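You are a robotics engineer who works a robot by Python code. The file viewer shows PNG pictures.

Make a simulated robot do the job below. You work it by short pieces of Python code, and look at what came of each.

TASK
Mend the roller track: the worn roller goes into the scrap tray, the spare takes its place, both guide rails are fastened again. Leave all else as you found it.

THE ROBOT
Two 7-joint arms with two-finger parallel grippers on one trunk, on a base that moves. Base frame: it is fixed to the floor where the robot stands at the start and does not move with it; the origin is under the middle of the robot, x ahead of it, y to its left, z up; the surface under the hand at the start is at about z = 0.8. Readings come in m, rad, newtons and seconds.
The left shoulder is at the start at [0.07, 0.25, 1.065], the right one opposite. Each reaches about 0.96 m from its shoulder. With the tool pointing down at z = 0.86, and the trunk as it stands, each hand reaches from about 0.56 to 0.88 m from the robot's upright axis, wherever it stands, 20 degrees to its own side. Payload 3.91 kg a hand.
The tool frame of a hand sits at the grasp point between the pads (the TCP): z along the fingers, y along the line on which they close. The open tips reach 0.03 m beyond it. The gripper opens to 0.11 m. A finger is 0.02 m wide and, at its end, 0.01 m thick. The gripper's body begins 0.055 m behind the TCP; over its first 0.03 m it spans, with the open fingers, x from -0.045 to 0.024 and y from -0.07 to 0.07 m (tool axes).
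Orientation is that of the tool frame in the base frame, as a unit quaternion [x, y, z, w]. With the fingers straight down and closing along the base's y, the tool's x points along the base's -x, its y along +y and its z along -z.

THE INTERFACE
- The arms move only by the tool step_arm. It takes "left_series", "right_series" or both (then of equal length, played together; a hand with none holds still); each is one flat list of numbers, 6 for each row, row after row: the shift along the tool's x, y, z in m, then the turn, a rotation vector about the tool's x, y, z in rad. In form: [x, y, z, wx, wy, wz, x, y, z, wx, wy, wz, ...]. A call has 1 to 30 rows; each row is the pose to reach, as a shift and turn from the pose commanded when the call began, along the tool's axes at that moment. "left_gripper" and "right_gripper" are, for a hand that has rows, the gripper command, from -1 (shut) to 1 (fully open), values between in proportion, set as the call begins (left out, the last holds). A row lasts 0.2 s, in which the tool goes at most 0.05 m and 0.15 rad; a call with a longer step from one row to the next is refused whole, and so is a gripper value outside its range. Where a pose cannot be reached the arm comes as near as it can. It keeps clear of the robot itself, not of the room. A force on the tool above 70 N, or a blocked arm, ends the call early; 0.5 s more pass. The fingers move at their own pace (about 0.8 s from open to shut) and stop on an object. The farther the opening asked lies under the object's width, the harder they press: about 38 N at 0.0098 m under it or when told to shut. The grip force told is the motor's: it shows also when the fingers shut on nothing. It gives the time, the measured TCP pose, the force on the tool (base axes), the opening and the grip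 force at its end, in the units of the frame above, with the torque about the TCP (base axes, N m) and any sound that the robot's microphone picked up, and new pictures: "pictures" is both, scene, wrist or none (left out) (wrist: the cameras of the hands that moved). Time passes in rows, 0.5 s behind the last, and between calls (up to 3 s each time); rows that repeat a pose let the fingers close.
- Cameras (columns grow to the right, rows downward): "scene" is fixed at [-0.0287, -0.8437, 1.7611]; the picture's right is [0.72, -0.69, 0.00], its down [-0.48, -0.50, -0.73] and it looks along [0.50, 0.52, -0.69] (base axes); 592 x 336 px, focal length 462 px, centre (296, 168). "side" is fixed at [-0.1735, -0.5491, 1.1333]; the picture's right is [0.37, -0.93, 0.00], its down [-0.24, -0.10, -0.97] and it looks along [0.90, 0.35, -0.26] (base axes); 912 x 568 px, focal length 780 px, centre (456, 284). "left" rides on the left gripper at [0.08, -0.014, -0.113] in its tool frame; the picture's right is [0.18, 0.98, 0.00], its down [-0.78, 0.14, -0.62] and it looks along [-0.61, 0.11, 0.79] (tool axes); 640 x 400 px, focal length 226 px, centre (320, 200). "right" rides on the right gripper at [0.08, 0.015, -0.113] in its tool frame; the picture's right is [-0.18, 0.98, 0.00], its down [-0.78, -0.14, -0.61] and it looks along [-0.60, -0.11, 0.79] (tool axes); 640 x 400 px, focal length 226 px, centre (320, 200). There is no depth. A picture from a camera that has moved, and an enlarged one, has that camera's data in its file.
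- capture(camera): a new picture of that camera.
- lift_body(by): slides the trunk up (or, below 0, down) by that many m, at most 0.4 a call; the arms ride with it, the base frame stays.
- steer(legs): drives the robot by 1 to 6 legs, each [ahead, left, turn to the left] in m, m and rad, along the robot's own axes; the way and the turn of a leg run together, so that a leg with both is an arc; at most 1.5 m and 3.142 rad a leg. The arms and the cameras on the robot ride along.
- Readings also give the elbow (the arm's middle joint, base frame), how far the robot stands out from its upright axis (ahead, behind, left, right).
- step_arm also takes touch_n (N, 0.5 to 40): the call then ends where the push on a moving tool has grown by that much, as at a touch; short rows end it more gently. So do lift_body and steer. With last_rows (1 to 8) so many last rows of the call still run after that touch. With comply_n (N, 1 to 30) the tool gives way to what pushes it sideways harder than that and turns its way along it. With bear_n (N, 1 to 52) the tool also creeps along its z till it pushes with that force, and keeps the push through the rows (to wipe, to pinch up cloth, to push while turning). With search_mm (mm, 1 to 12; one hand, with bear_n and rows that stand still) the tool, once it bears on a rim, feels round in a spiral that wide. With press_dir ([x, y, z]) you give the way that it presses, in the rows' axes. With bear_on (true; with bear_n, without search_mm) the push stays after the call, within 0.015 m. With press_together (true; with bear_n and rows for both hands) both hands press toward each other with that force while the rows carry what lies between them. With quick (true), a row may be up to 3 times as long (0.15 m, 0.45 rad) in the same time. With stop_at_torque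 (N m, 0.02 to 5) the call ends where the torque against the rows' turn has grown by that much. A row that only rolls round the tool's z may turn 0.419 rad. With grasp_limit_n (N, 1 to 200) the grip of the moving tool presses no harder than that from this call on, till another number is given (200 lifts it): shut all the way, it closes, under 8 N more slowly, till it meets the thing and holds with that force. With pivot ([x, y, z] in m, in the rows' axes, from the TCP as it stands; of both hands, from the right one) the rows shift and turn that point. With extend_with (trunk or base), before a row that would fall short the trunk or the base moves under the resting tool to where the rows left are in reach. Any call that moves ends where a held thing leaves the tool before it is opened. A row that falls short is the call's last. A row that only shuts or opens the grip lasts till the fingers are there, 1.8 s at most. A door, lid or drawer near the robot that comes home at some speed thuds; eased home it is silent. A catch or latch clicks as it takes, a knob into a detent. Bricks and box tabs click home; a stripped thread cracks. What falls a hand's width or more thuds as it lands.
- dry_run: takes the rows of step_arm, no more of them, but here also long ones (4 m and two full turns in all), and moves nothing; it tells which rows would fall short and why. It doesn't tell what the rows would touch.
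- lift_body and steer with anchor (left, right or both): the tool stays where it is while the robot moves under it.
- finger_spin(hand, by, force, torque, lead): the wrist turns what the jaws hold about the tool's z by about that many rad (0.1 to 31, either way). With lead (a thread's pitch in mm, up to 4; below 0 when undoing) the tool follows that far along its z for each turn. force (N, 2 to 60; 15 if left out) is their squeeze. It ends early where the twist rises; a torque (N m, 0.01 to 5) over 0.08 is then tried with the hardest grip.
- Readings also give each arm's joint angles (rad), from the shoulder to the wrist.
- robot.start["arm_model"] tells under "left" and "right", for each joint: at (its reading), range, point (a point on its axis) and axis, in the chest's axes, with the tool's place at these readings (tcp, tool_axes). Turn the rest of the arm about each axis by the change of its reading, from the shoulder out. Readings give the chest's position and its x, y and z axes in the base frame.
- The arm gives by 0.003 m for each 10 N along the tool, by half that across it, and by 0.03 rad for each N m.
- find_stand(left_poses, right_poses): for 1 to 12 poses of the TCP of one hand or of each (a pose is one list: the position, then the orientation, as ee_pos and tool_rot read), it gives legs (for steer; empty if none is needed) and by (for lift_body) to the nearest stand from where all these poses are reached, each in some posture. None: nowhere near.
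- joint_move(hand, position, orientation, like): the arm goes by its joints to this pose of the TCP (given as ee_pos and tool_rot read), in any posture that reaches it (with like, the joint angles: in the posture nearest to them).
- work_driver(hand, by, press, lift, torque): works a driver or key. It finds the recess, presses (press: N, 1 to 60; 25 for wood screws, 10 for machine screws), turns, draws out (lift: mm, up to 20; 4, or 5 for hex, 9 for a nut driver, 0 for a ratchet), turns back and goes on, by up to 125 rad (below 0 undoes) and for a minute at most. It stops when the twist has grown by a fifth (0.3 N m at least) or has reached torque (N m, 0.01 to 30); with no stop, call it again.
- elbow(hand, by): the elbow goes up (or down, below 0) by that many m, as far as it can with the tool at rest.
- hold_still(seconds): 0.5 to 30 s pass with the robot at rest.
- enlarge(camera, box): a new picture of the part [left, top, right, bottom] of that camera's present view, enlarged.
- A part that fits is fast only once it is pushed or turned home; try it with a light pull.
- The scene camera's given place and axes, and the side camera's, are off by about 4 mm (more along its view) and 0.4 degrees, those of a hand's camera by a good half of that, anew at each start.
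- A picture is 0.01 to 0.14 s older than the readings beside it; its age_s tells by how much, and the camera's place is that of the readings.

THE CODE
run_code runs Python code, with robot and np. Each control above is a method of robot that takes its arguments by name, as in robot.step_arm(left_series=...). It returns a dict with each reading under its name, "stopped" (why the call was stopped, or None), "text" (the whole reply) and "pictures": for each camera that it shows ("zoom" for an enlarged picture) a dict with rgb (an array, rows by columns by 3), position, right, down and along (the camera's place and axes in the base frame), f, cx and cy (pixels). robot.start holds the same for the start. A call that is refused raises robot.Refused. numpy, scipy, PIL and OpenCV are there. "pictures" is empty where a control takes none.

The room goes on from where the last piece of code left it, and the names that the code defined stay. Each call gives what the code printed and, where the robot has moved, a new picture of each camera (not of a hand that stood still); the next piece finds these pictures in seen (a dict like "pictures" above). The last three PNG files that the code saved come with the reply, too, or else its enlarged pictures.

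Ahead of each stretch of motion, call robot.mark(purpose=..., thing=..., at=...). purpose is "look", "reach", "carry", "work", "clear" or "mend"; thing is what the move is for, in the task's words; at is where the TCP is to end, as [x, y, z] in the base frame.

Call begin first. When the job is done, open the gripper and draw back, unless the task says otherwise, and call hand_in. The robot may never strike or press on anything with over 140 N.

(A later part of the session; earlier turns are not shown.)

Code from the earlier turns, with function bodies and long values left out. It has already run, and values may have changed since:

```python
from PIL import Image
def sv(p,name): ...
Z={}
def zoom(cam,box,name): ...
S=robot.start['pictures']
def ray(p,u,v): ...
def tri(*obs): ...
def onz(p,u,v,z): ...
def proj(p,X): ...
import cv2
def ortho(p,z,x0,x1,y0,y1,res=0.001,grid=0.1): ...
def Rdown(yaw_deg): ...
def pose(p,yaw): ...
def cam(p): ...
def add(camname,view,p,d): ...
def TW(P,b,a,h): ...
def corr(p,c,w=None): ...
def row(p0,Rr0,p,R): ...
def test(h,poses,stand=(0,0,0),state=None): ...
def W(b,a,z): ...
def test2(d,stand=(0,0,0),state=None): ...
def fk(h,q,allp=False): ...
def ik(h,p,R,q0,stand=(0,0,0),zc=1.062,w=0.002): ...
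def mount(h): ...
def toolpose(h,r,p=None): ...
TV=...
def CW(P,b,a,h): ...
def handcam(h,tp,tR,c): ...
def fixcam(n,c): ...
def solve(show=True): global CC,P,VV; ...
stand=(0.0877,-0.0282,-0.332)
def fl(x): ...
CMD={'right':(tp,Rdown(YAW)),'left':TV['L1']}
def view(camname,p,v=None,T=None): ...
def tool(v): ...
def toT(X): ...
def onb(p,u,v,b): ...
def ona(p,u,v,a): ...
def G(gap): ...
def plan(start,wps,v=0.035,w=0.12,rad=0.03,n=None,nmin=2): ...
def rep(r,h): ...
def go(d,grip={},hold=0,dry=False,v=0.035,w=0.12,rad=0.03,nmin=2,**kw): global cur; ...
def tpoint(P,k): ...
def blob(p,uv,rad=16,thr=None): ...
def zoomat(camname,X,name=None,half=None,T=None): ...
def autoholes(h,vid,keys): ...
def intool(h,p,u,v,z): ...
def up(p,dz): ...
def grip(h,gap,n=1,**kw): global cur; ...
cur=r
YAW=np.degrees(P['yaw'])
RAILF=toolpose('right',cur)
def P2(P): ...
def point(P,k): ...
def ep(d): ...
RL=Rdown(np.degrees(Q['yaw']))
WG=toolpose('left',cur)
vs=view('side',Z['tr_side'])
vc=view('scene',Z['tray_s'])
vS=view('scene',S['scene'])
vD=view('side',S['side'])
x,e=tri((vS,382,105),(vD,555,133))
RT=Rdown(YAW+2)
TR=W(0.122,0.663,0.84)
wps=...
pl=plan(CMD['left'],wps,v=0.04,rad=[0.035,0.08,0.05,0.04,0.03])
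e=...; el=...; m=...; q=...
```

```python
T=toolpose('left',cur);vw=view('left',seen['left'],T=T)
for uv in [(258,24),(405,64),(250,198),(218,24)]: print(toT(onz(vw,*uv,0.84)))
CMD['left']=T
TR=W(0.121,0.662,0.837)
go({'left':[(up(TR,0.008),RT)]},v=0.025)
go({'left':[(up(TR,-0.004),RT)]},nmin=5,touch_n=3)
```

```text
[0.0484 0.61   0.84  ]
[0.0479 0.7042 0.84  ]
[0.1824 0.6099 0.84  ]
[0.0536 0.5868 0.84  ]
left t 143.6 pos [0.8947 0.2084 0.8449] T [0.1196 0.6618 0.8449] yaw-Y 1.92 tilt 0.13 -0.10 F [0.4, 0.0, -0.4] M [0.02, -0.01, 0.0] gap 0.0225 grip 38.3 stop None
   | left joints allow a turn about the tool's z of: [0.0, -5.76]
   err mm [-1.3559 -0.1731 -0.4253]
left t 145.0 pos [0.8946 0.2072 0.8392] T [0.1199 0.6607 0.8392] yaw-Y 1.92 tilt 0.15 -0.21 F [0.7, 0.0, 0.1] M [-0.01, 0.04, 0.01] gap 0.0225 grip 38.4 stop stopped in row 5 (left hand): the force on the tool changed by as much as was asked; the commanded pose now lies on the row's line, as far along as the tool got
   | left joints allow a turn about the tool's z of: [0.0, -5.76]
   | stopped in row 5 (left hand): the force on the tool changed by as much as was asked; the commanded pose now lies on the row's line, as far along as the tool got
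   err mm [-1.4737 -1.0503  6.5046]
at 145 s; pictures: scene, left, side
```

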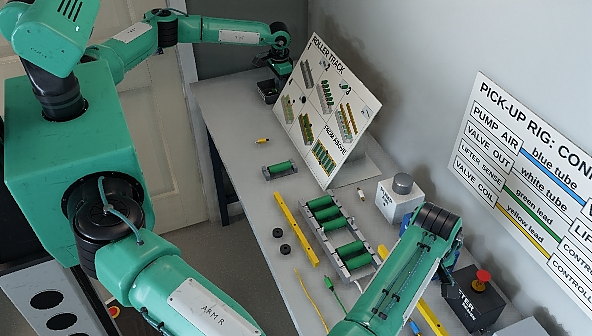

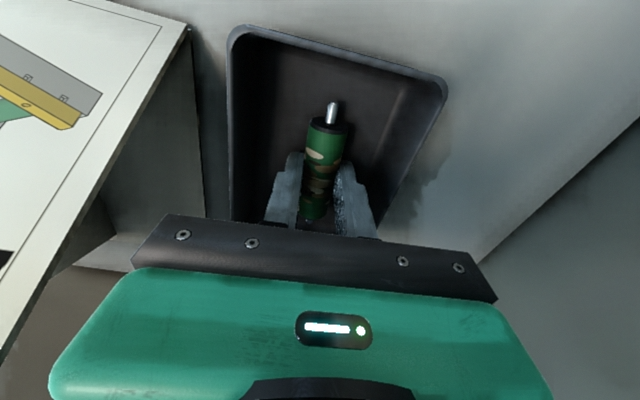

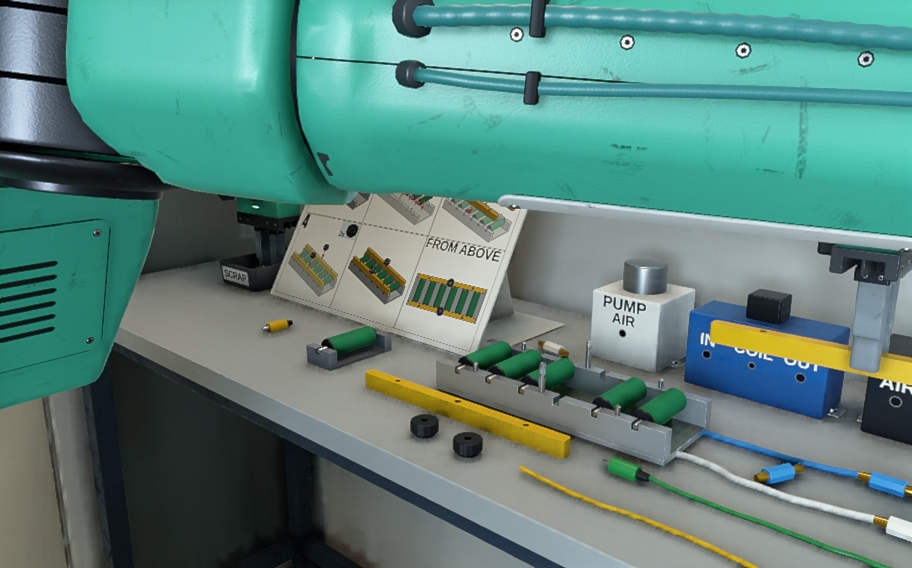

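```python
robot.mark(purpose='clear',thing='worn roller',at=fl(up(TR,0.11)))
grip('left',0.037)
RS=Rdown(np.degrees(P['cyaw']));SP=CW(P,0,0,P['cH']-0.004)
robot.mark(purpose='reach',thing='spare roller',at=fl(up(SP,0.0222)))
go({'left':[(up(TR,0.115),RT),(W(0.085,0.665,0.985),RT),(W(0.055,0.56,0.975),RT),(up(SP,0.11),RS),(up(SP,0.028),RS)]},v=0.036,rad=[0.03,0.04,0.05,0.045])
TV['L5']=toolpose('left',cur)
zoom('left',[220,80,420,230],'l7');zoom('side',[280,290,432,385],'s5')
```

```text
left t 145.6 pos [0.8948 0.2076 0.8391] T [0.12   0.6611 0.8391] yaw-Y 1.92 tilt 0.24 -0.08 F [-0.1, 0.6, -0.4] M [0.01, -0.03, 0.01] gap 0.0377 grip 0.0 stop None
   | left joints allow a turn about the tool's z of: [0.0, -5.76]
left t 150.4 pos [ 0.6179 -0.0919  0.8436] T [-0.0425  0.287   0.8436] yaw-Y -1.57 tilt 0.28 0.40 F [0.3, 0.2, -0.1] M [0.02, -0.02, -0.01] gap 0.0377 grip 0.2 stop None
   | left joints allow a turn about the tool's z of: [1.047, -5.061]
   err mm [-0.8553  1.5617 -2.4081]
at 150 s; pictures: scene, left, side, l7.png, s5.png
```

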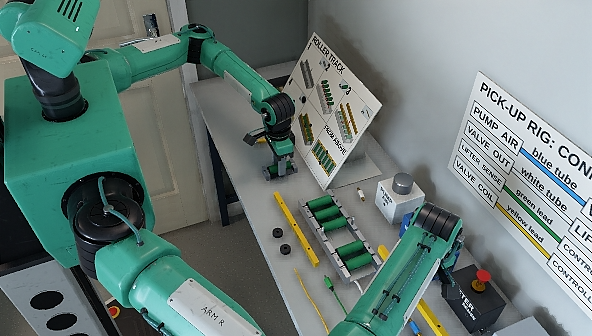

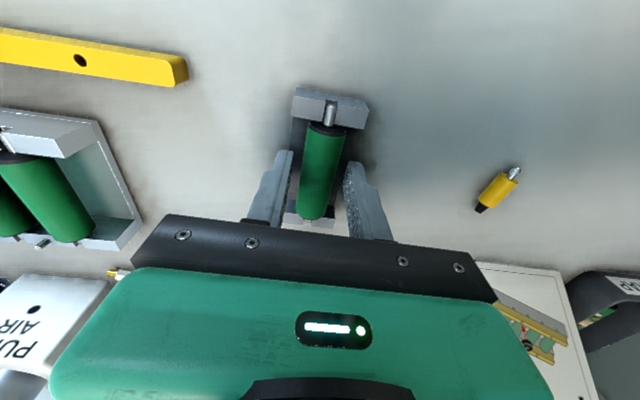

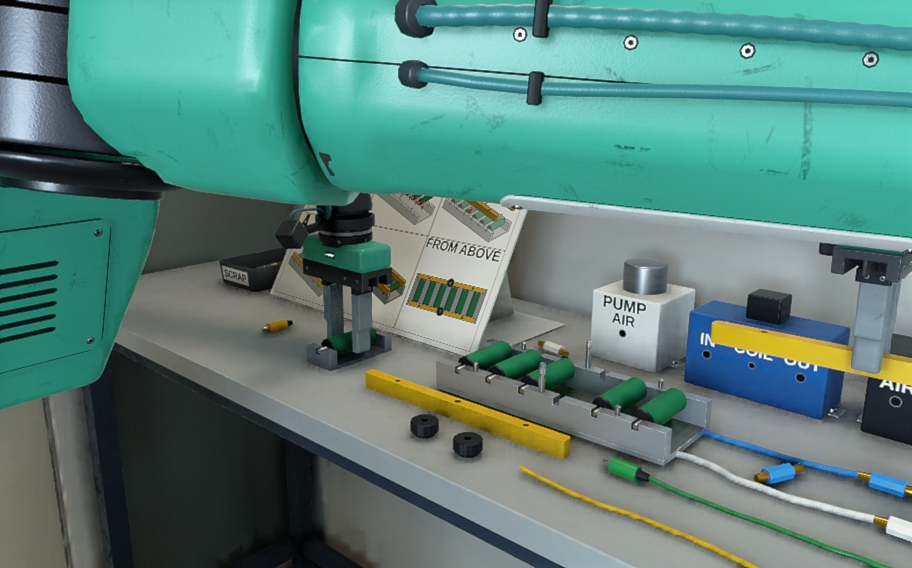

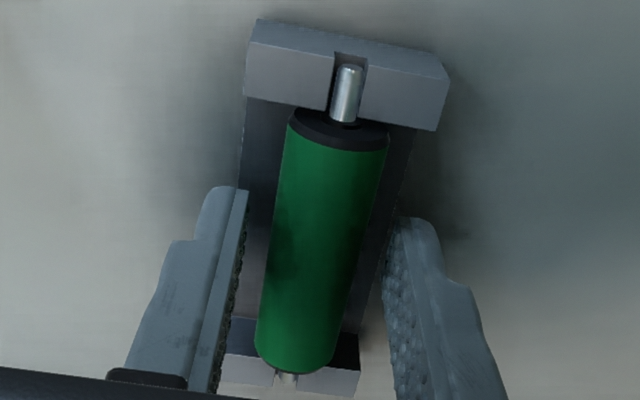

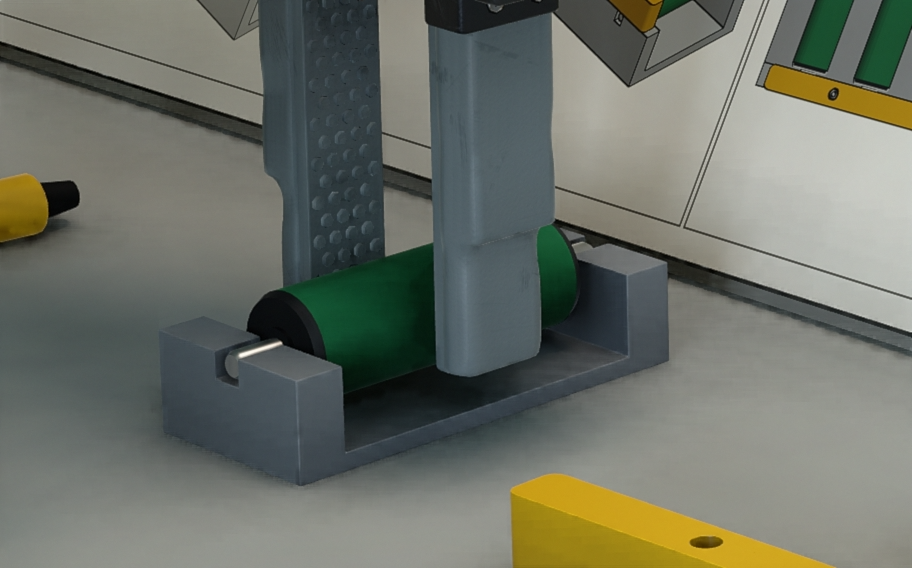

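```python
add('left','L5',Z['l7'],{'cNRo':(250,41),'cNRi':(243,95),'cNLo':(450,82),'cNLi':(435,131),'cFLi':(360,371)})
add('left','L4',Z['wg'],{})
solve(False)
tp,tR=tool('L5');RS=Rdown(np.degrees(P['cyaw']));SP=CW(P,0,0,P['cH']-0.004)
print(tR.inv().apply(SP-tp)*1000,(tR*RS.inv()).as_rotvec(),VV['L5'])
CMD['left']=(tp,tR)
go({'left':[(up(SP,0.0222),RS)]},nmin=2)
grip('left',0.0)
SG=toolpose('left',cur)
zoom('left',[220,80,420,230],'sg')
a=Z['wg']['rgb'];b=Z['sg']['rgb']
Image.fromarray(np.hstack([a[:,200:460],b[:,200:460]])).resize((1040,800),Image.LANCZOS).save('cmp.png')
```

```text
[-1.5683 -1.293  25.5887] [0.0083 0.004  0.0034] [-0.     -0.     -0.     -0.0001  0.      0.0007]
left t 151.3 pos [ 0.62   -0.0946  0.8414] T [-0.0397  0.2851  0.8414] yaw-Y -1.92 tilt -0.20 -0.15 F [0.0, -0.4, -1.1] M [-0.01, 0.01, -0.04] gap 0.0377 grip 0.1 stop None
   | left joints allow a turn about the tool's z of: [1.047, -5.061]
   err mm [ 0.6771 -0.6451  0.471 ]
left t 151.8 pos [ 0.6207 -0.0935  0.8393] T [-0.0394  0.2864  0.8393] yaw-Y -1.81 tilt -0.11 -0.02 F [0.2, -0.1, 0.1] M [0.0, -0.01, 0.02] gap 0.0227 grip 38.0 stop None
   | left joints allow a turn about the tool's z of: [1.047, -5.061]
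at 152 s; pictures: scene, left, side, sg.png, cmp.png
```

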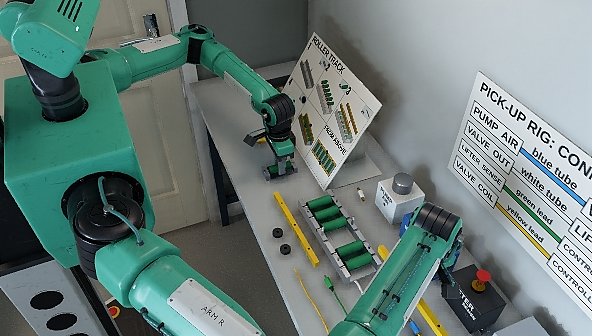

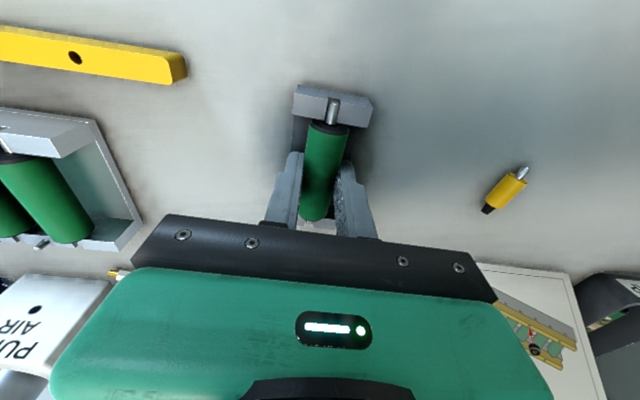

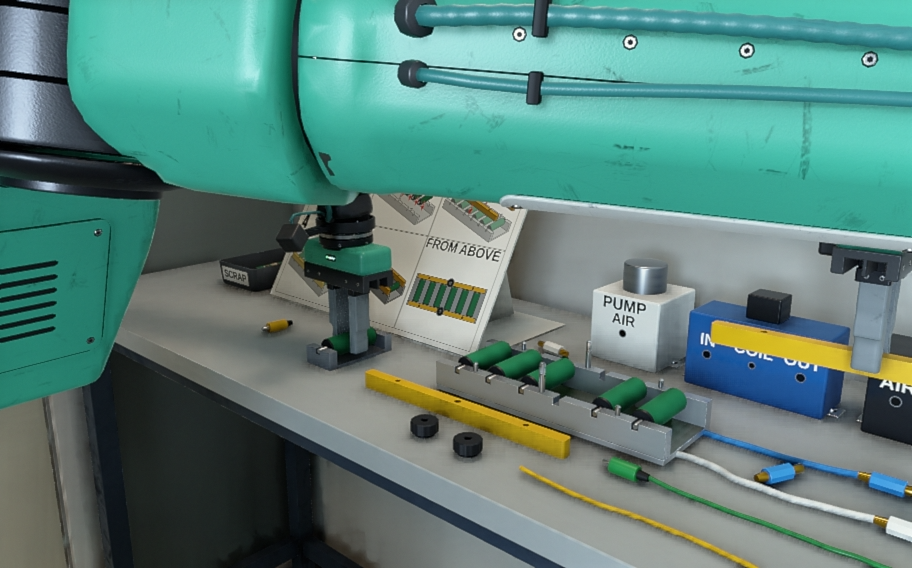

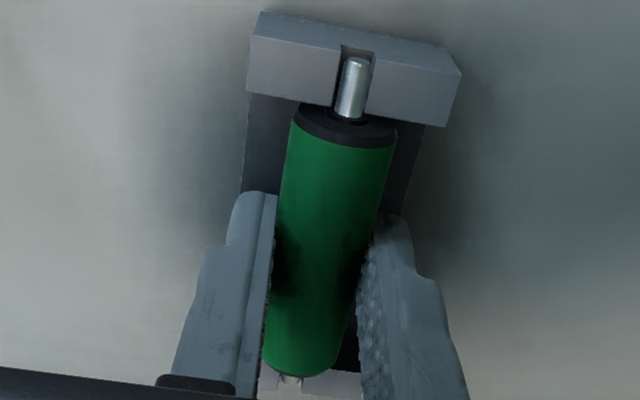

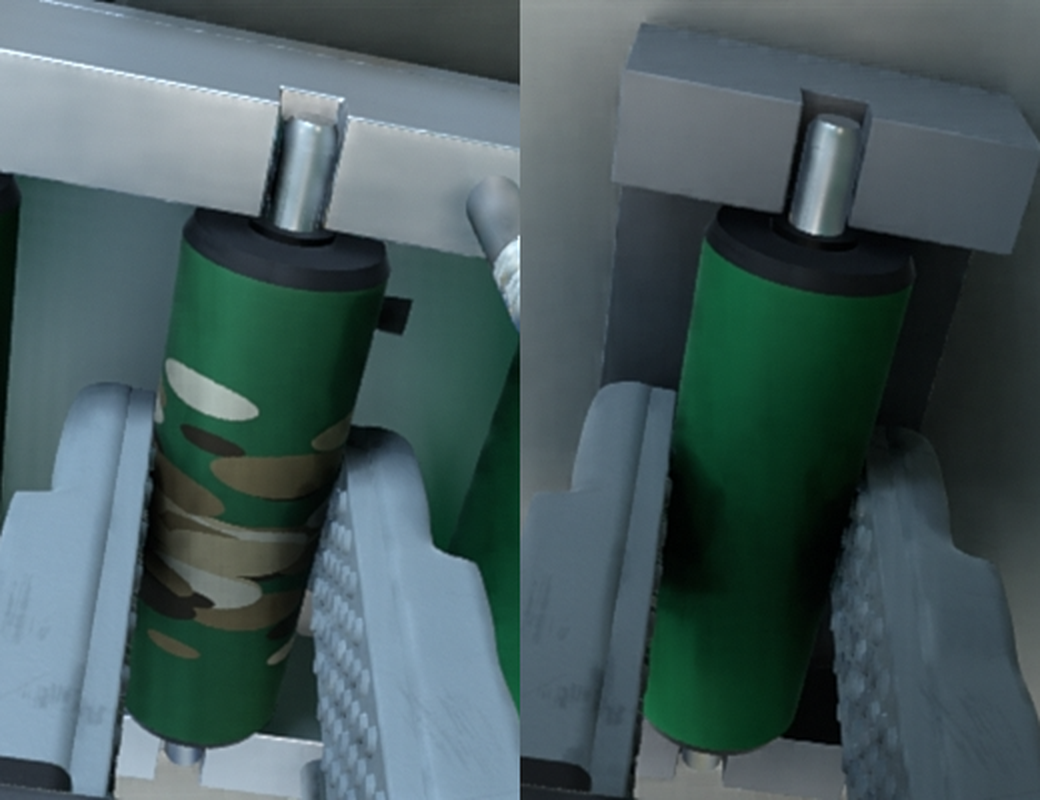

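```python
robot.mark(purpose='carry',thing='spare roller',at=fl(WG[0]))
Q=P2(P);WORN=TW(Q,0,-0.5*P['pitch'],P['Hs']+0.003);RL=Rdown(np.degrees(Q['yaw']))
SEAT=up(WORN,0.0215)
CMD['left']=SG
go({'left':[(up(SG[0],0.08),RS),(up(SEAT,0.072),RL),(up(SEAT,0.022),RL)]},v=0.03,rad=[0.04,0.03])
TV['L6']=toolpose('left',cur)
zoom('left',[200,70,400,230],'l8');zoom('left',[340,95,540,240],'l9');zoom('side',[510,320,680,426],'s6')
```

```text
left t 155.4 pos [ 0.5549 -0.3969  0.8757] T [-0.0013 -0.0217  0.8757] yaw-Y 0.17 tilt 0.02 -0.11 F [0.2, -0.4, -0.7] M [0.02, 0.0, 0.03] gap 0.0227 grip 37.8 stop None
   | left joints allow a turn about the tool's z of: [1.047, -4.887]
   err mm [-1.1201 -0.7998  1.5034]
at 155 s; pictures: scene, left, side, l8.png, l9.png, s6.png
```

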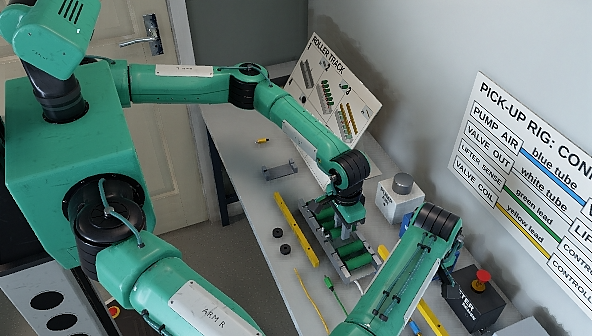

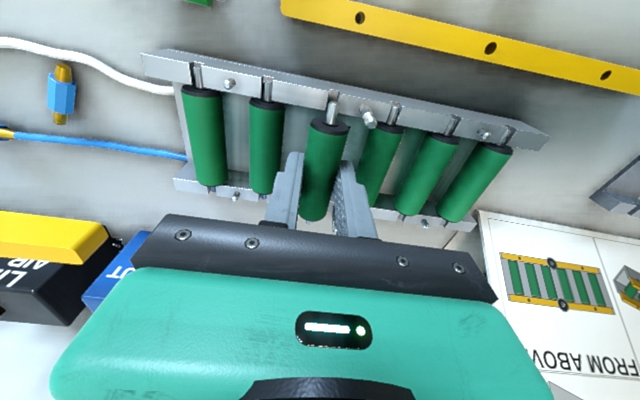

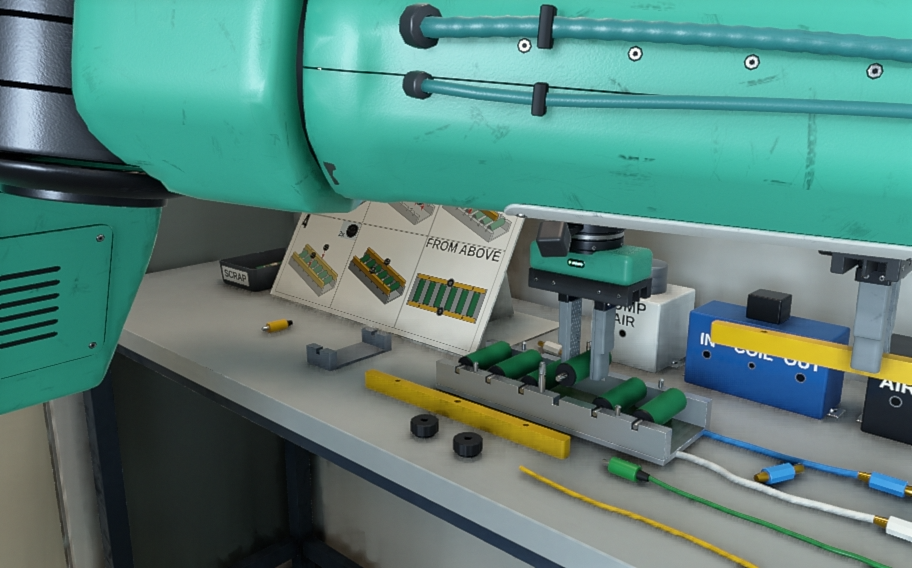

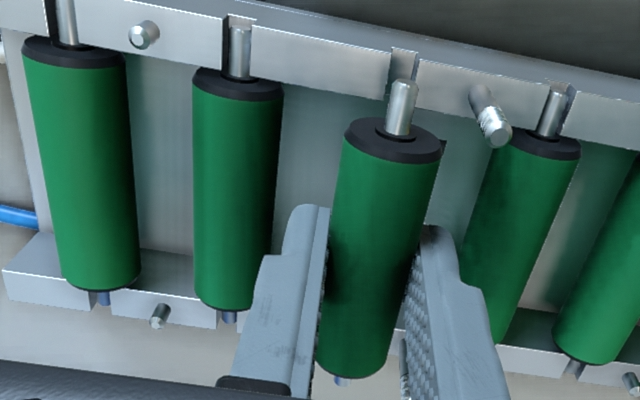

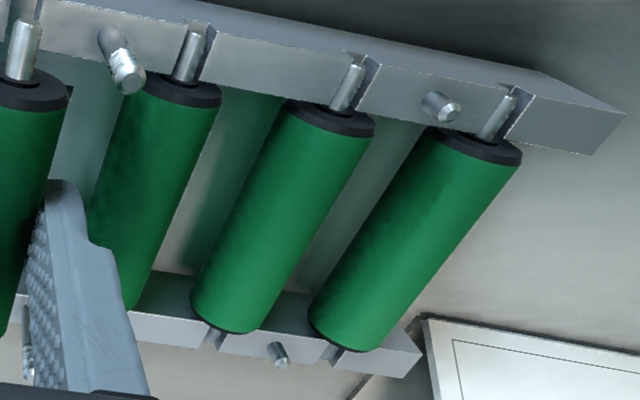

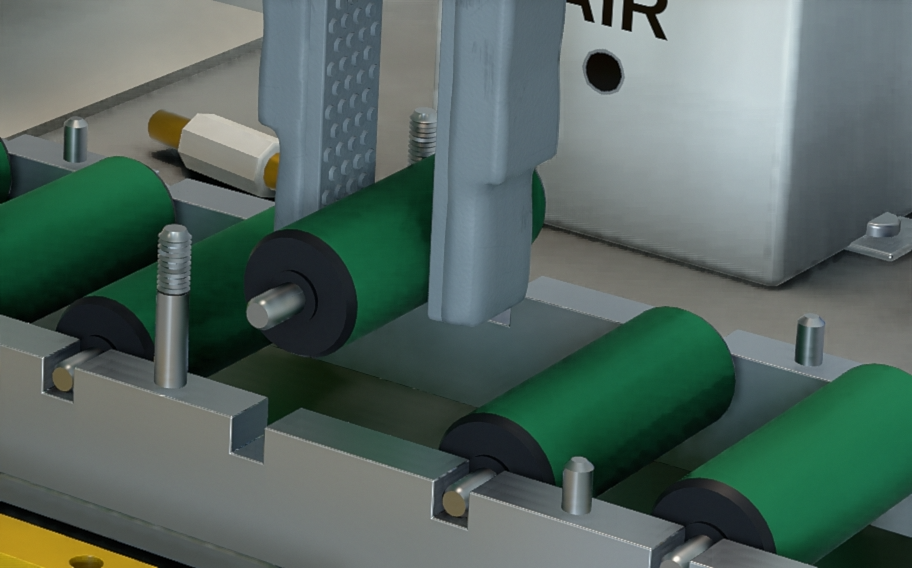

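```python
add('left','L6',Z['l8'],ep({'qNR':(139,38),'uN':(500,137),'qFR':(157,323),'s4-':(228,13),'s4+':(256,19),'s3-':(391,47),'s3+':(418,52),'wFRi':(2,270),'wFRo':(9,300)}))
add('left','L6',Z['l9'],ep({'qNL':(451,114),'wNLo':(626,113),'wNLi':(591,155),'wFLi':(422,354),'wFLo':(404,378),'qFL':(283,363)}))
solve(False);Q=P2(P);WORN=TW(Q,0,-0.5*P['pitch'],P['Hs']+0.003);RL=Rdown(np.degrees(Q['yaw']));SEAT=up(WORN,0.0215)
tp,tR=tool('L6');print('tool',toT(tp),'seat',toT(SEAT),'WG',toT(WG[0]),(tR*RL.inv()).as_rotvec(),(WG[1]*RL.inv()).as_rotvec(),VV['L6'])
vs=view('side',Z['s6']);vl=view('left',Z['l8'],'L6')
x,e=tri((vs,257,316),(vl,405,86));print('axle end',toT(x),e)
print('worn axle end',onb(vs,251,439,-0.0468),'spare',onb(vs,257,316,toT(x)[0]))
print('far end',toT(onz(vl,340,381,x[2])))
```

```text
tool [ 0.0001 -0.0214  0.8752] seat [-0.     -0.0207  0.8518] WG [ 0.001  -0.0211  0.8523] [-0.0023  0.0001  0.0007] [ 0.0027  0.0036 -0.0042] [ 0.0009  0.     -0.0001 -0.0006  0.0001 -0.0004]
axle end [-0.0471 -0.0211  0.8542] [0.0004 0.0004]
worn axle end [-0.0468 -0.0202  0.8301] spare [-0.0471 -0.0206  0.854 ]
far end [ 0.0466 -0.022   0.8542]
at 155 s; pictures: none, as the robot has not moved
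```

```python
CMD['left']=(tp,tR)
go({'left':[(up(SEAT,0.012),RL),(up(SEAT,-0.003),RL)]},v=0.005,rad=0.005,touch_n=3)
zoom('left',[220,80,420,230],'b');zoom('side',[510,320,680,426],'a')
```

```text
left t 157.2 pos [ 0.5557 -0.3967  0.8552] T [-0.0005 -0.0212  0.8552] yaw-Y 0.28 tilt -0.09 -0.13 F [2.1, -1.6, 0.0] M [-0.06, -0.05, -0.02] gap 0.0227 grip 38.0 stop stopped in row 7 (left hand): the force on the tool changed by as much as was asked; the commanded pose now lies on the row's line, as far along as the tool got
   | left joints allow a turn about the tool's z of: [1.047, -4.887]
   | stopped in row 7 (left hand): the force on the tool changed by as much as was asked; the commanded pose now lies on the row's line, as far along as the tool got
   err mm [-0.237  -0.1683  6.3391]
at 157 s; pictures: scene, left, side, b.png, a.png
```

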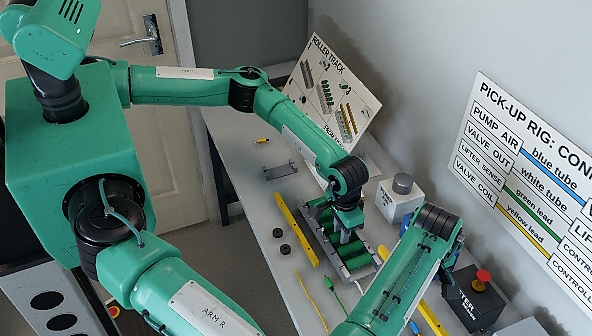

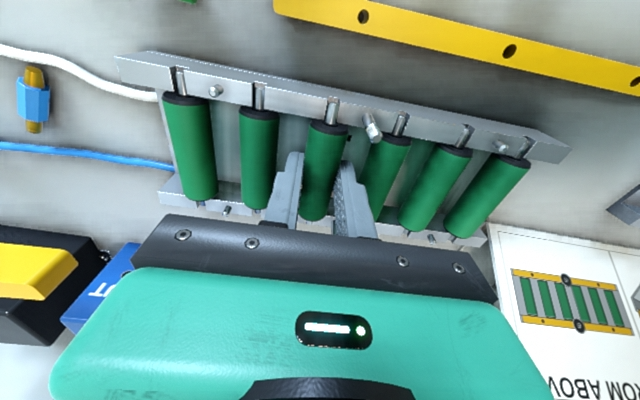

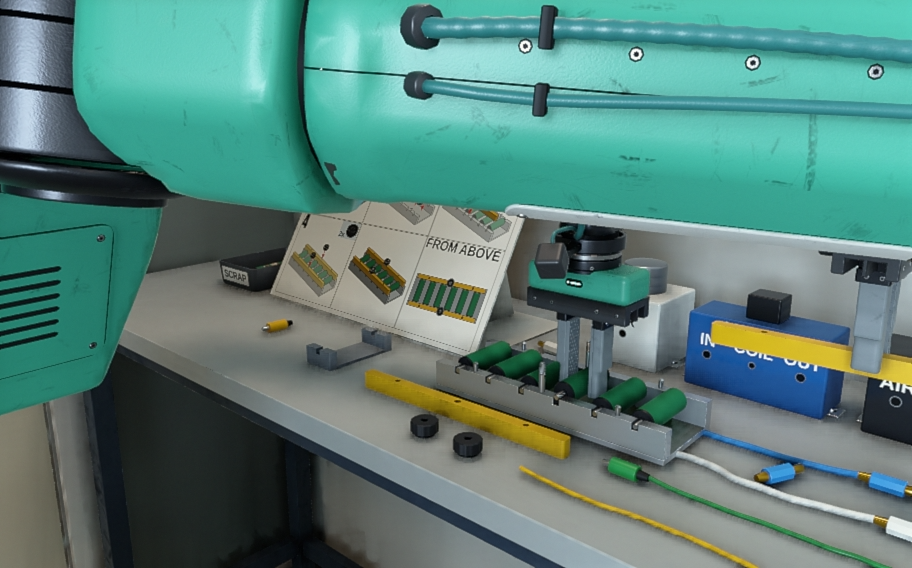

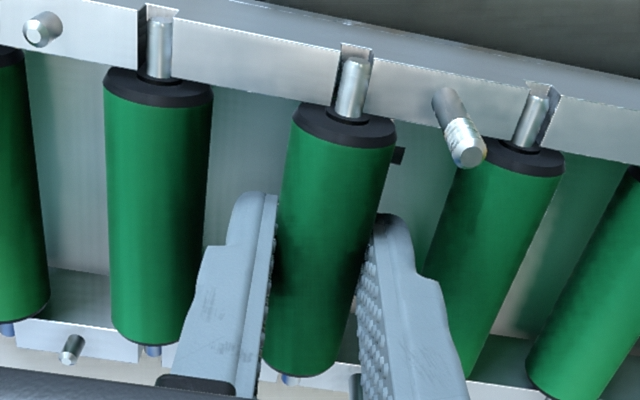

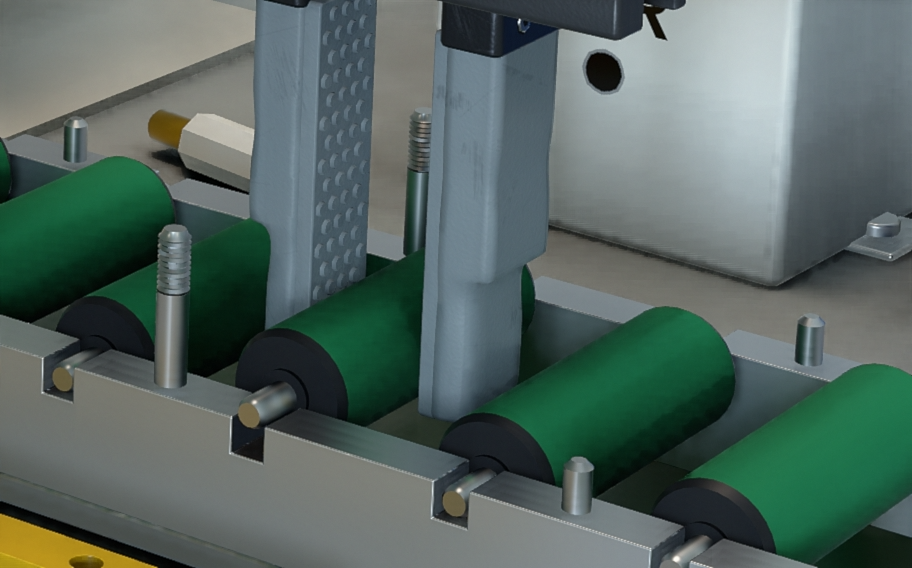

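```python
bdir=TW(P,1,0,0)-TW(P,0,0,0);adir=TW(P,0,1,0)-TW(P,0,0,0)
p,R=CMD['left']
p1=p+0.0008*bdir
go({'left':[(up(p1,-0.0005),R),(up(p1,-0.0065),R)]},v=0.002,rad=0.0005,touch_n=4)
zoom('left',[220,80,420,230],'b');zoom('side',[510,320,680,426],'a')
```

```text
left t 158.8 pos [ 0.5563 -0.3954  0.8533] T [-0.0003 -0.0198  0.8533] yaw-Y 0.17 tilt 0.02 -0.11 F [-1.0, -1.6, -0.8] M [-0.07, 0.03, 0.06] gap 0.0227 grip 38.1 stop stopped in row 5 (left hand): the force on the tool changed by as much as was asked; the commanded pose now lies on the row's line, as far along as the tool got
   | left joints allow a turn about the tool's z of: [1.047, -4.887]
   | stopped in row 5 (left hand): the force on the tool changed by as much as was asked; the commanded pose now lies on the row's line, as far along as the tool got
   err mm [-0.3565  1.1106  4.6395]
at 159 s; pictures: scene, side, b.png, a.png
```

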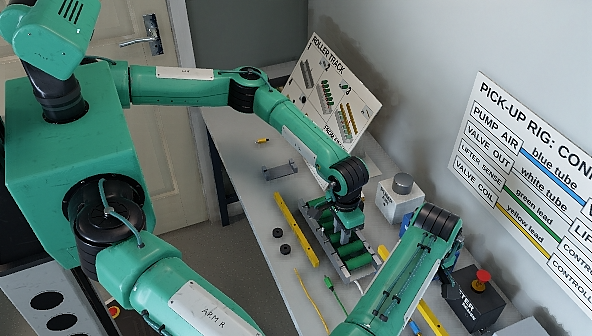

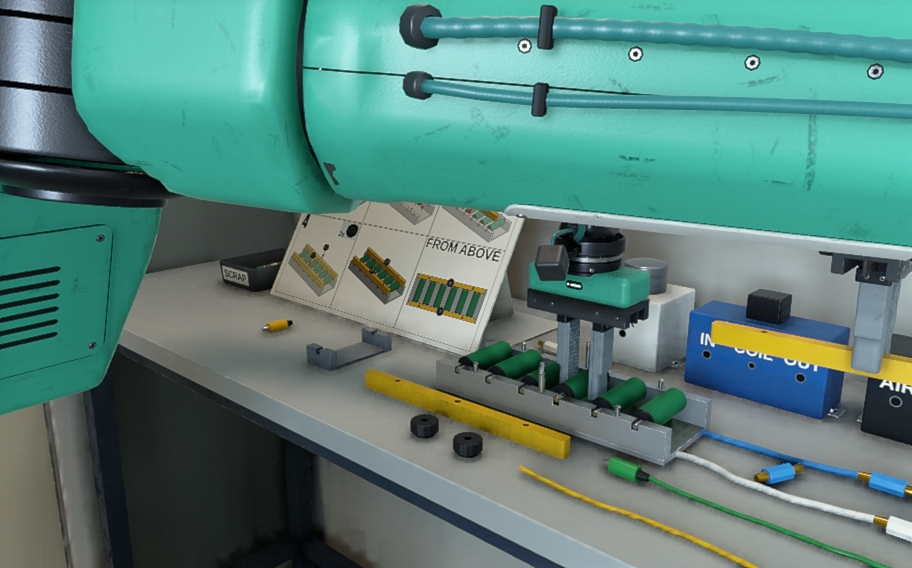

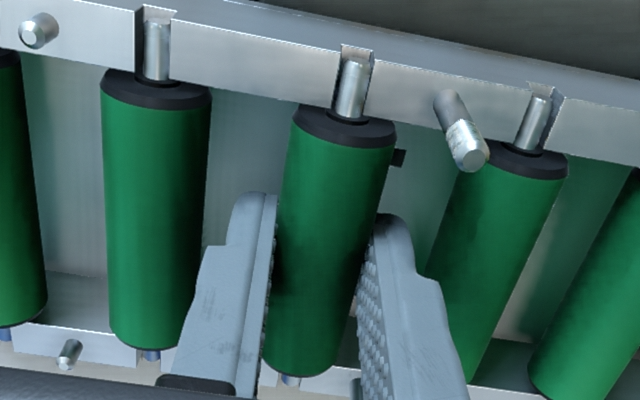

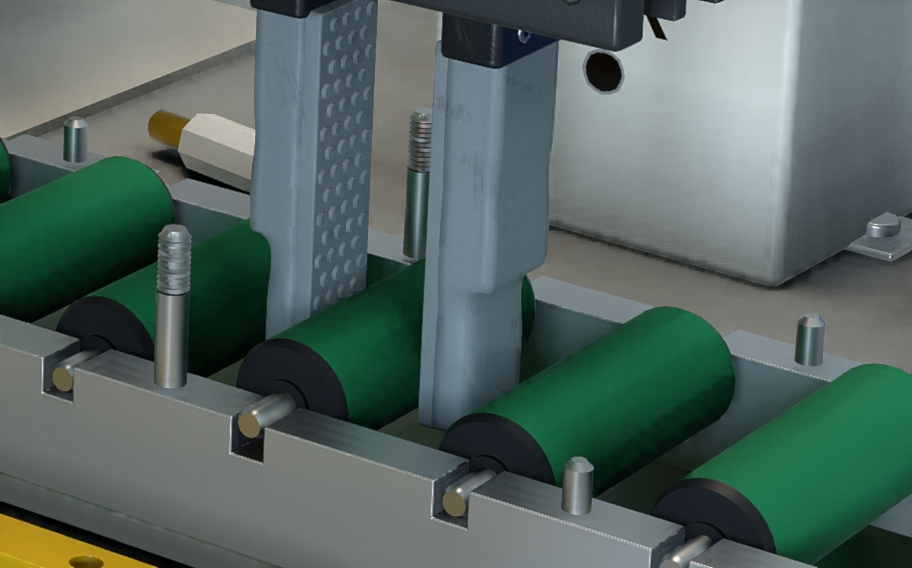

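```python
p,R=CMD['left']
p1=p-0.0006*adir
go({'left':[(up(p1,-0.0005),R),(up(p1,-0.0035),R)]},v=0.002,rad=0.0005,touch_n=6)
zoom('left',[220,80,420,230],'b');zoom('side',[510,320,680,426],'a')
```

```text
left t 159.8 pos [ 0.5558 -0.397   0.8509] T [-0.0003 -0.0215  0.8509] yaw-Y 0.17 tilt 0.02 -0.11 F [0.8, 0.9, 2.2] M [0.02, 0.04, -0.02] gap 0.0227 grip 38.0 stop None
   | left joints allow a turn about the tool's z of: [1.047, -4.887]
   err mm [-0.1567 -0.512   0.8586]
at 160 s; pictures: scene, left, side, b.png, a.png
```

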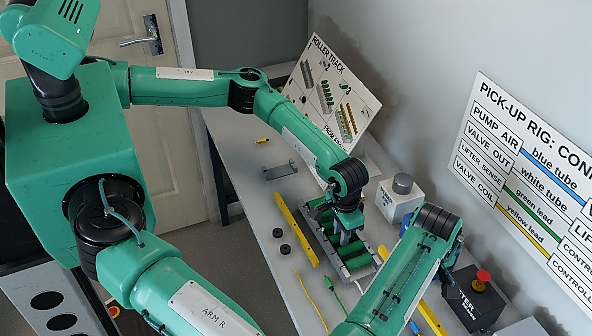

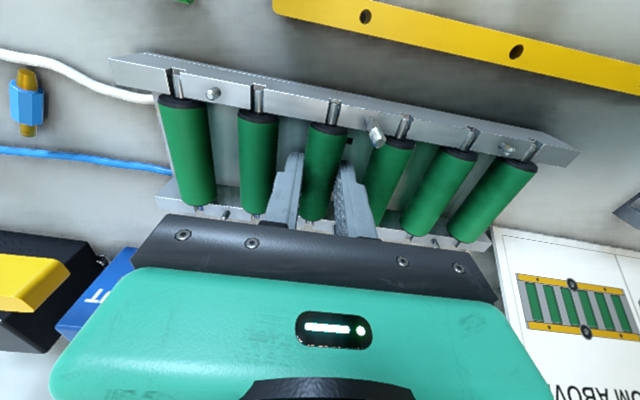

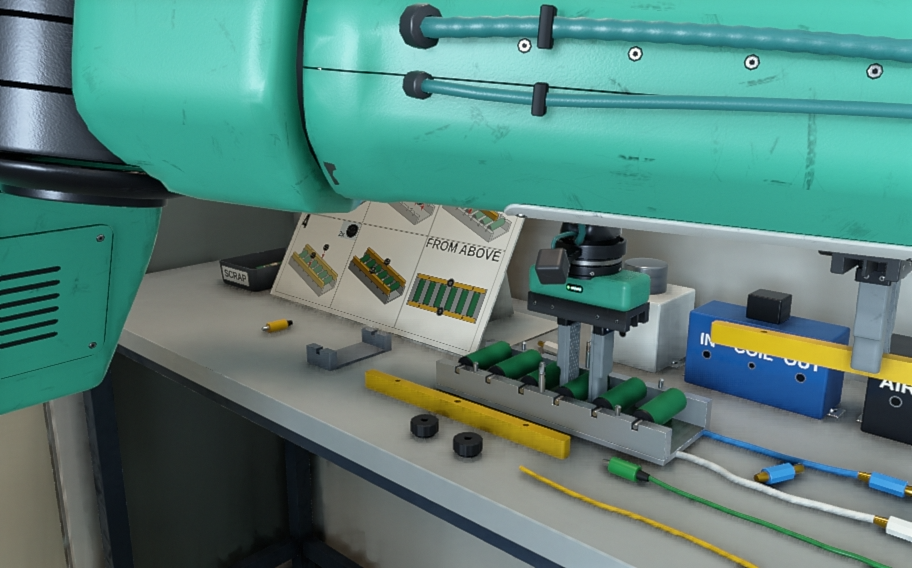

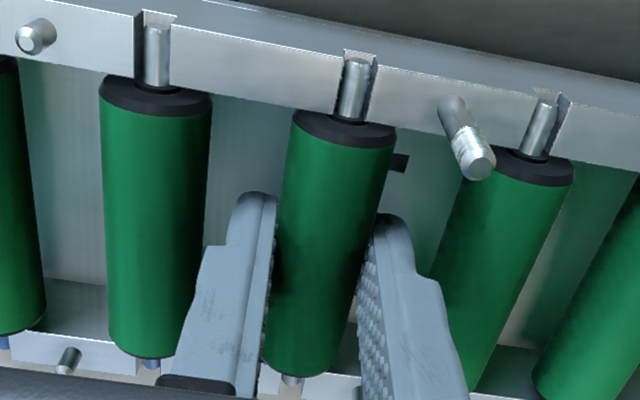

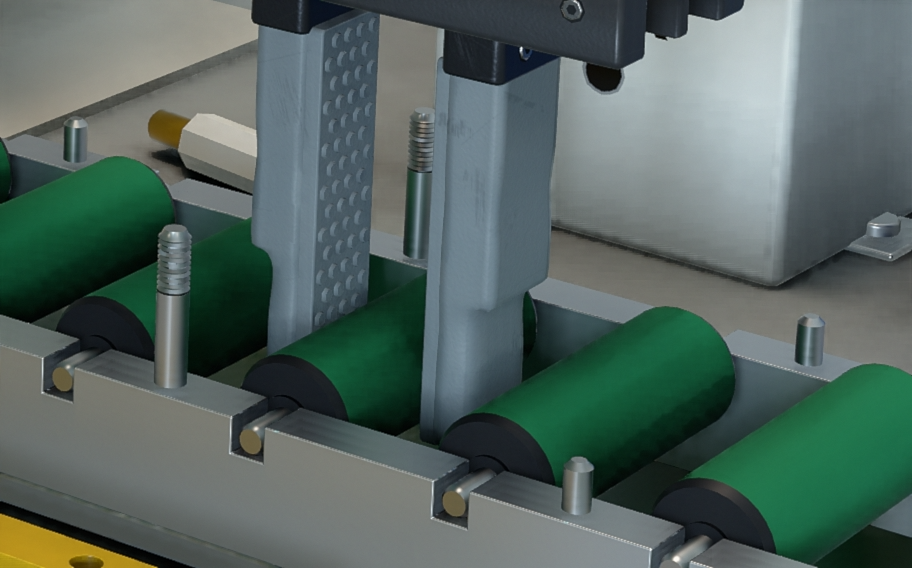

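```python
LW=W(-0.07,0.29,0.98)
robot.mark(purpose='clear',thing='spare roller',at=fl(LW))
grip('left',0.030)
p,R=CMD['left']
go({'left':[(up(p,0.10),R),(LW,RL)]},v=0.03,rad=0.05)
CMD['right']=toolpose('right',cur)
robot.mark(purpose='carry',thing='far guide rail',at=fl(RAILF[0]))
go({'right':[(up(RAILF[0],0.062),RAILF[1]),(up(RAILF[0],0.038),RAILF[1])]},v=0.03,rad=0.02)
TV['R10']=toolpose('right',cur)
zoom('right',[200,0,520,200],'r10');zoom('side',[420,280,730,474],'s7')
```

```text
left t 160.6 pos [ 0.5554 -0.3969  0.8504] T [-0.0007 -0.0215  0.8504] yaw-Y 0.17 tilt 0.11 0.02 F [-0.7, -0.3, 0.0] M [-0.01, -0.04, 0.0] gap 0.0296 grip 0.0 stop None
   | left joints allow a turn about the tool's z of: [1.047, -4.887]
left t 164.1 pos [ 0.5931 -0.0798  0.9813] T [-0.0699  0.2902  0.9813] yaw-Y 0.05 tilt 0.13 -0.09 F [0.2, 0.3, 0.0] M [0.02, 0.02, -0.02] gap 0.0296 grip 0.1 stop None
   | left joints allow a turn about the tool's z of: [1.222, -4.712]
   err mm [0.8094 0.1248 0.3218]
right t 166.8 pos [ 0.6031 -0.3933  0.9075] T [ 0.0431 -0.0024  0.9075] yaw-Y 90.00 tilt -0.16 -0.03 F [0.4, 0.1, -0.4] M [0.02, 0.0, -0.01] gap 0.0125 grip 38.0 stop None
   | right joints allow a turn about the tool's z of: [3.491, -2.443]
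   err mm [ 0.1836 -1.1606 -0.8449]
at 167 s; pictures: scene, right, left, side, r10.png, s7.png
```

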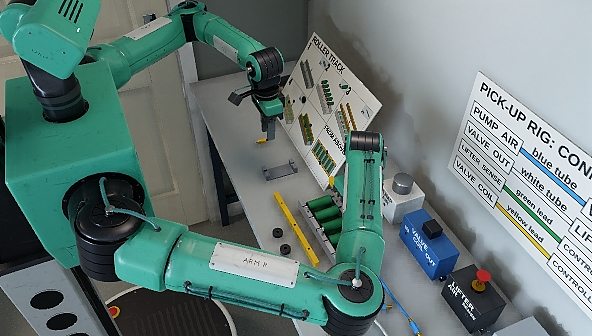

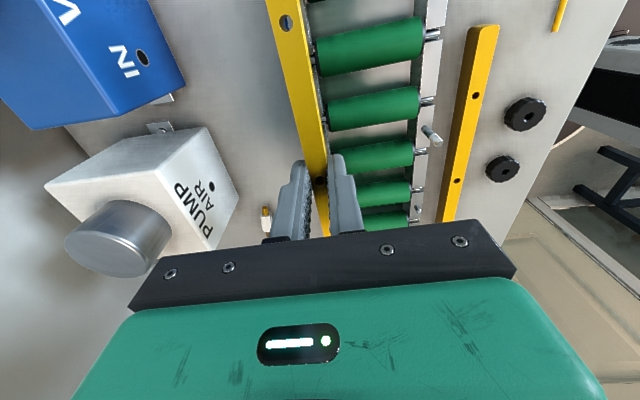

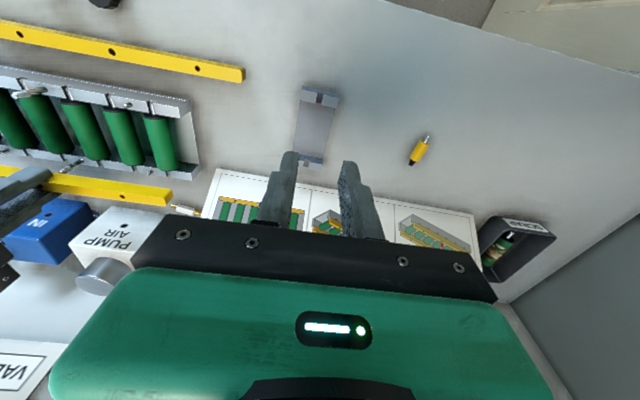

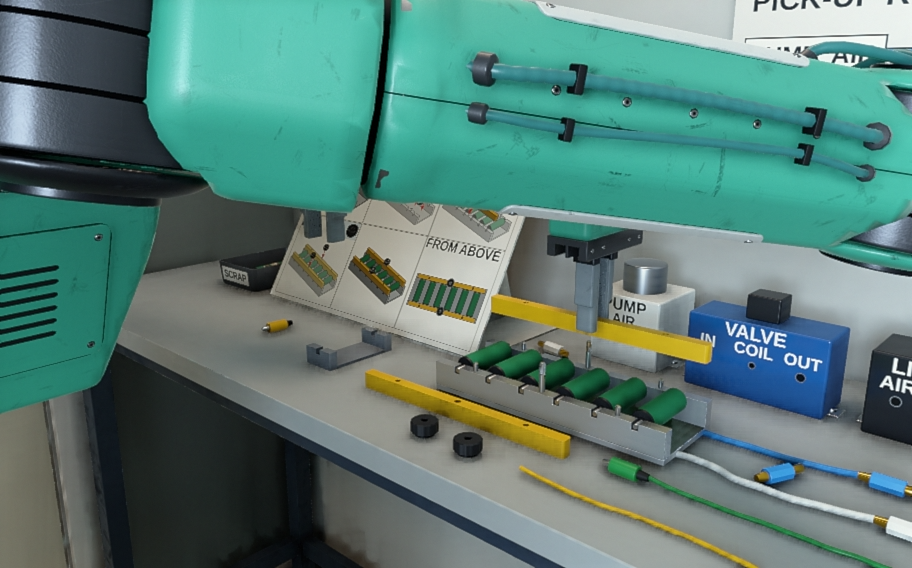

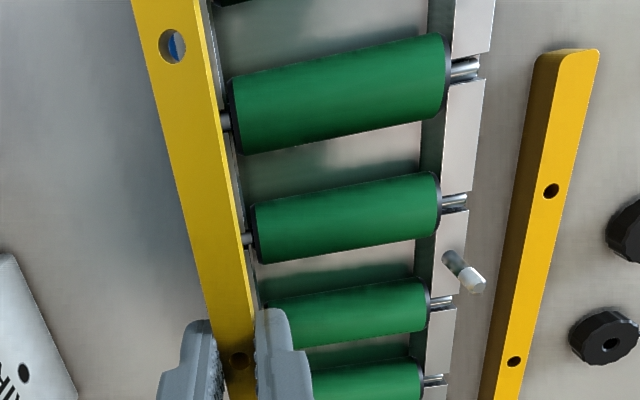

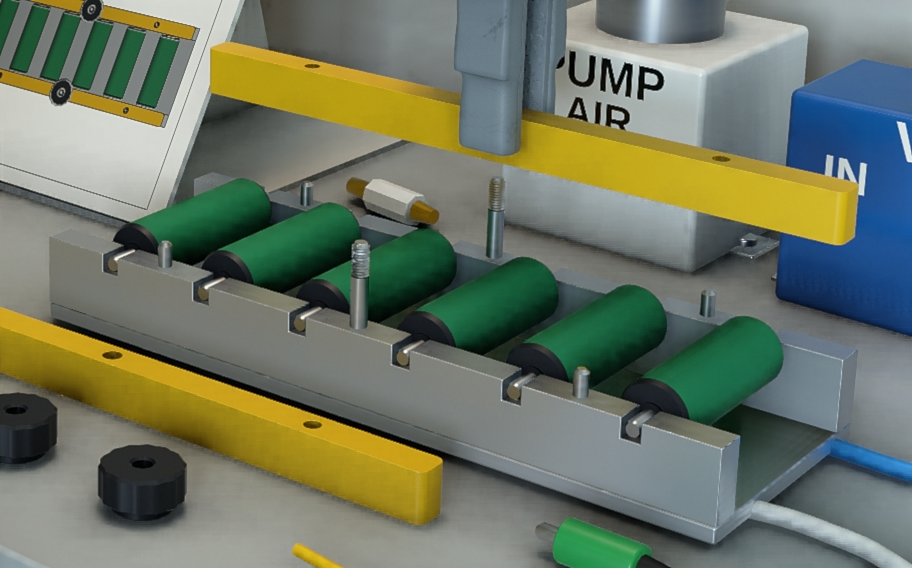

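```python
def hole(camname,X,rad=30,T=None):
    z,vw=zoomat(camname,X,T=T);uv=proj(vw,X)
    im=z['rgb'].astype(float);yel=((im[...,0]>130)&(im[...,2]<0.45*im[...,0])).astype('u1')
    R_=im[...,0];u,v=int(uv[0]),int(uv[1]);sl=(slice(max(v-40,0),v+41),slice(max(u-40,0),u+41))
    med=np.median(R_[sl][yel[sl]>0]);mask=(~((R_>0.8*med)&(yel>0))).astype('u1')
    n,lab,stt,cen=cv2.connectedComponentsWithStats(mask)
    ok=[i for i in range(1,n) if 80<stt[i,4]<9000]
    i=min(ok,key=lambda i:np.linalg.norm(cen[i]-uv));c=cen[i]+.5
    print('  ',camname,'pred',uv.round(1),'found',c.round(1),stt[i,4]);return (vw,c[0],c[1])
tp,tR=TV['R10'];ztop=tp[2]-0.018
XL=W(0.043,0.082,ztop);XR=W(0.043,-0.086,ztop)
xl,e1=tri(hole('side',XL),hole('left',XL));xr,e2=tri(hole('side',XR),hole('right',XR))
print(toT(xl),e1,toT(xr),e2);print('pins',toT(point(P,"qFL'")),toT(point(P,"qFR'")))
zoom('left',[20,130,210,215],'l10');vl=view('left',Z['l10'],T=toolpose('left',cur))
print({k:proj(vl,point(P,k+"'")).round(1) for k in('uF','qFL','wFLi','wFLo')},proj(vl,xl))
vr=view('right',Z['r10'],'R10');print({k:proj(vr,point(P,k+"'")).round(1) for k in('uN','v4+','v4-','v3+','v3-')})
zoom('side',[540,300,692,395],'a')
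```

```text
side pred [461.8 288.1] found [456.1 284.7] 219
   left pred [324.7 203.2] found [337.2 207.2] 642
Traceback (most recent call last):
  File "code54", line 13, in <module>
    xl,e1=tri(hole('side',XL),hole('left',XL));xr,e2=tri(hole('side',XR),hole('right',XR))
                                                         ~~~~^^^^^^^^^^^
  File "code54", line 9, in hole
    i=min(ok,key=lambda i:np.linalg.norm(cen[i]-uv));c=cen[i]+.5
ValueError: min() iterable argument is empty
at 167 s; pictures: 295_zoom.png, 298_zoom.png, 300_zoom.png
```

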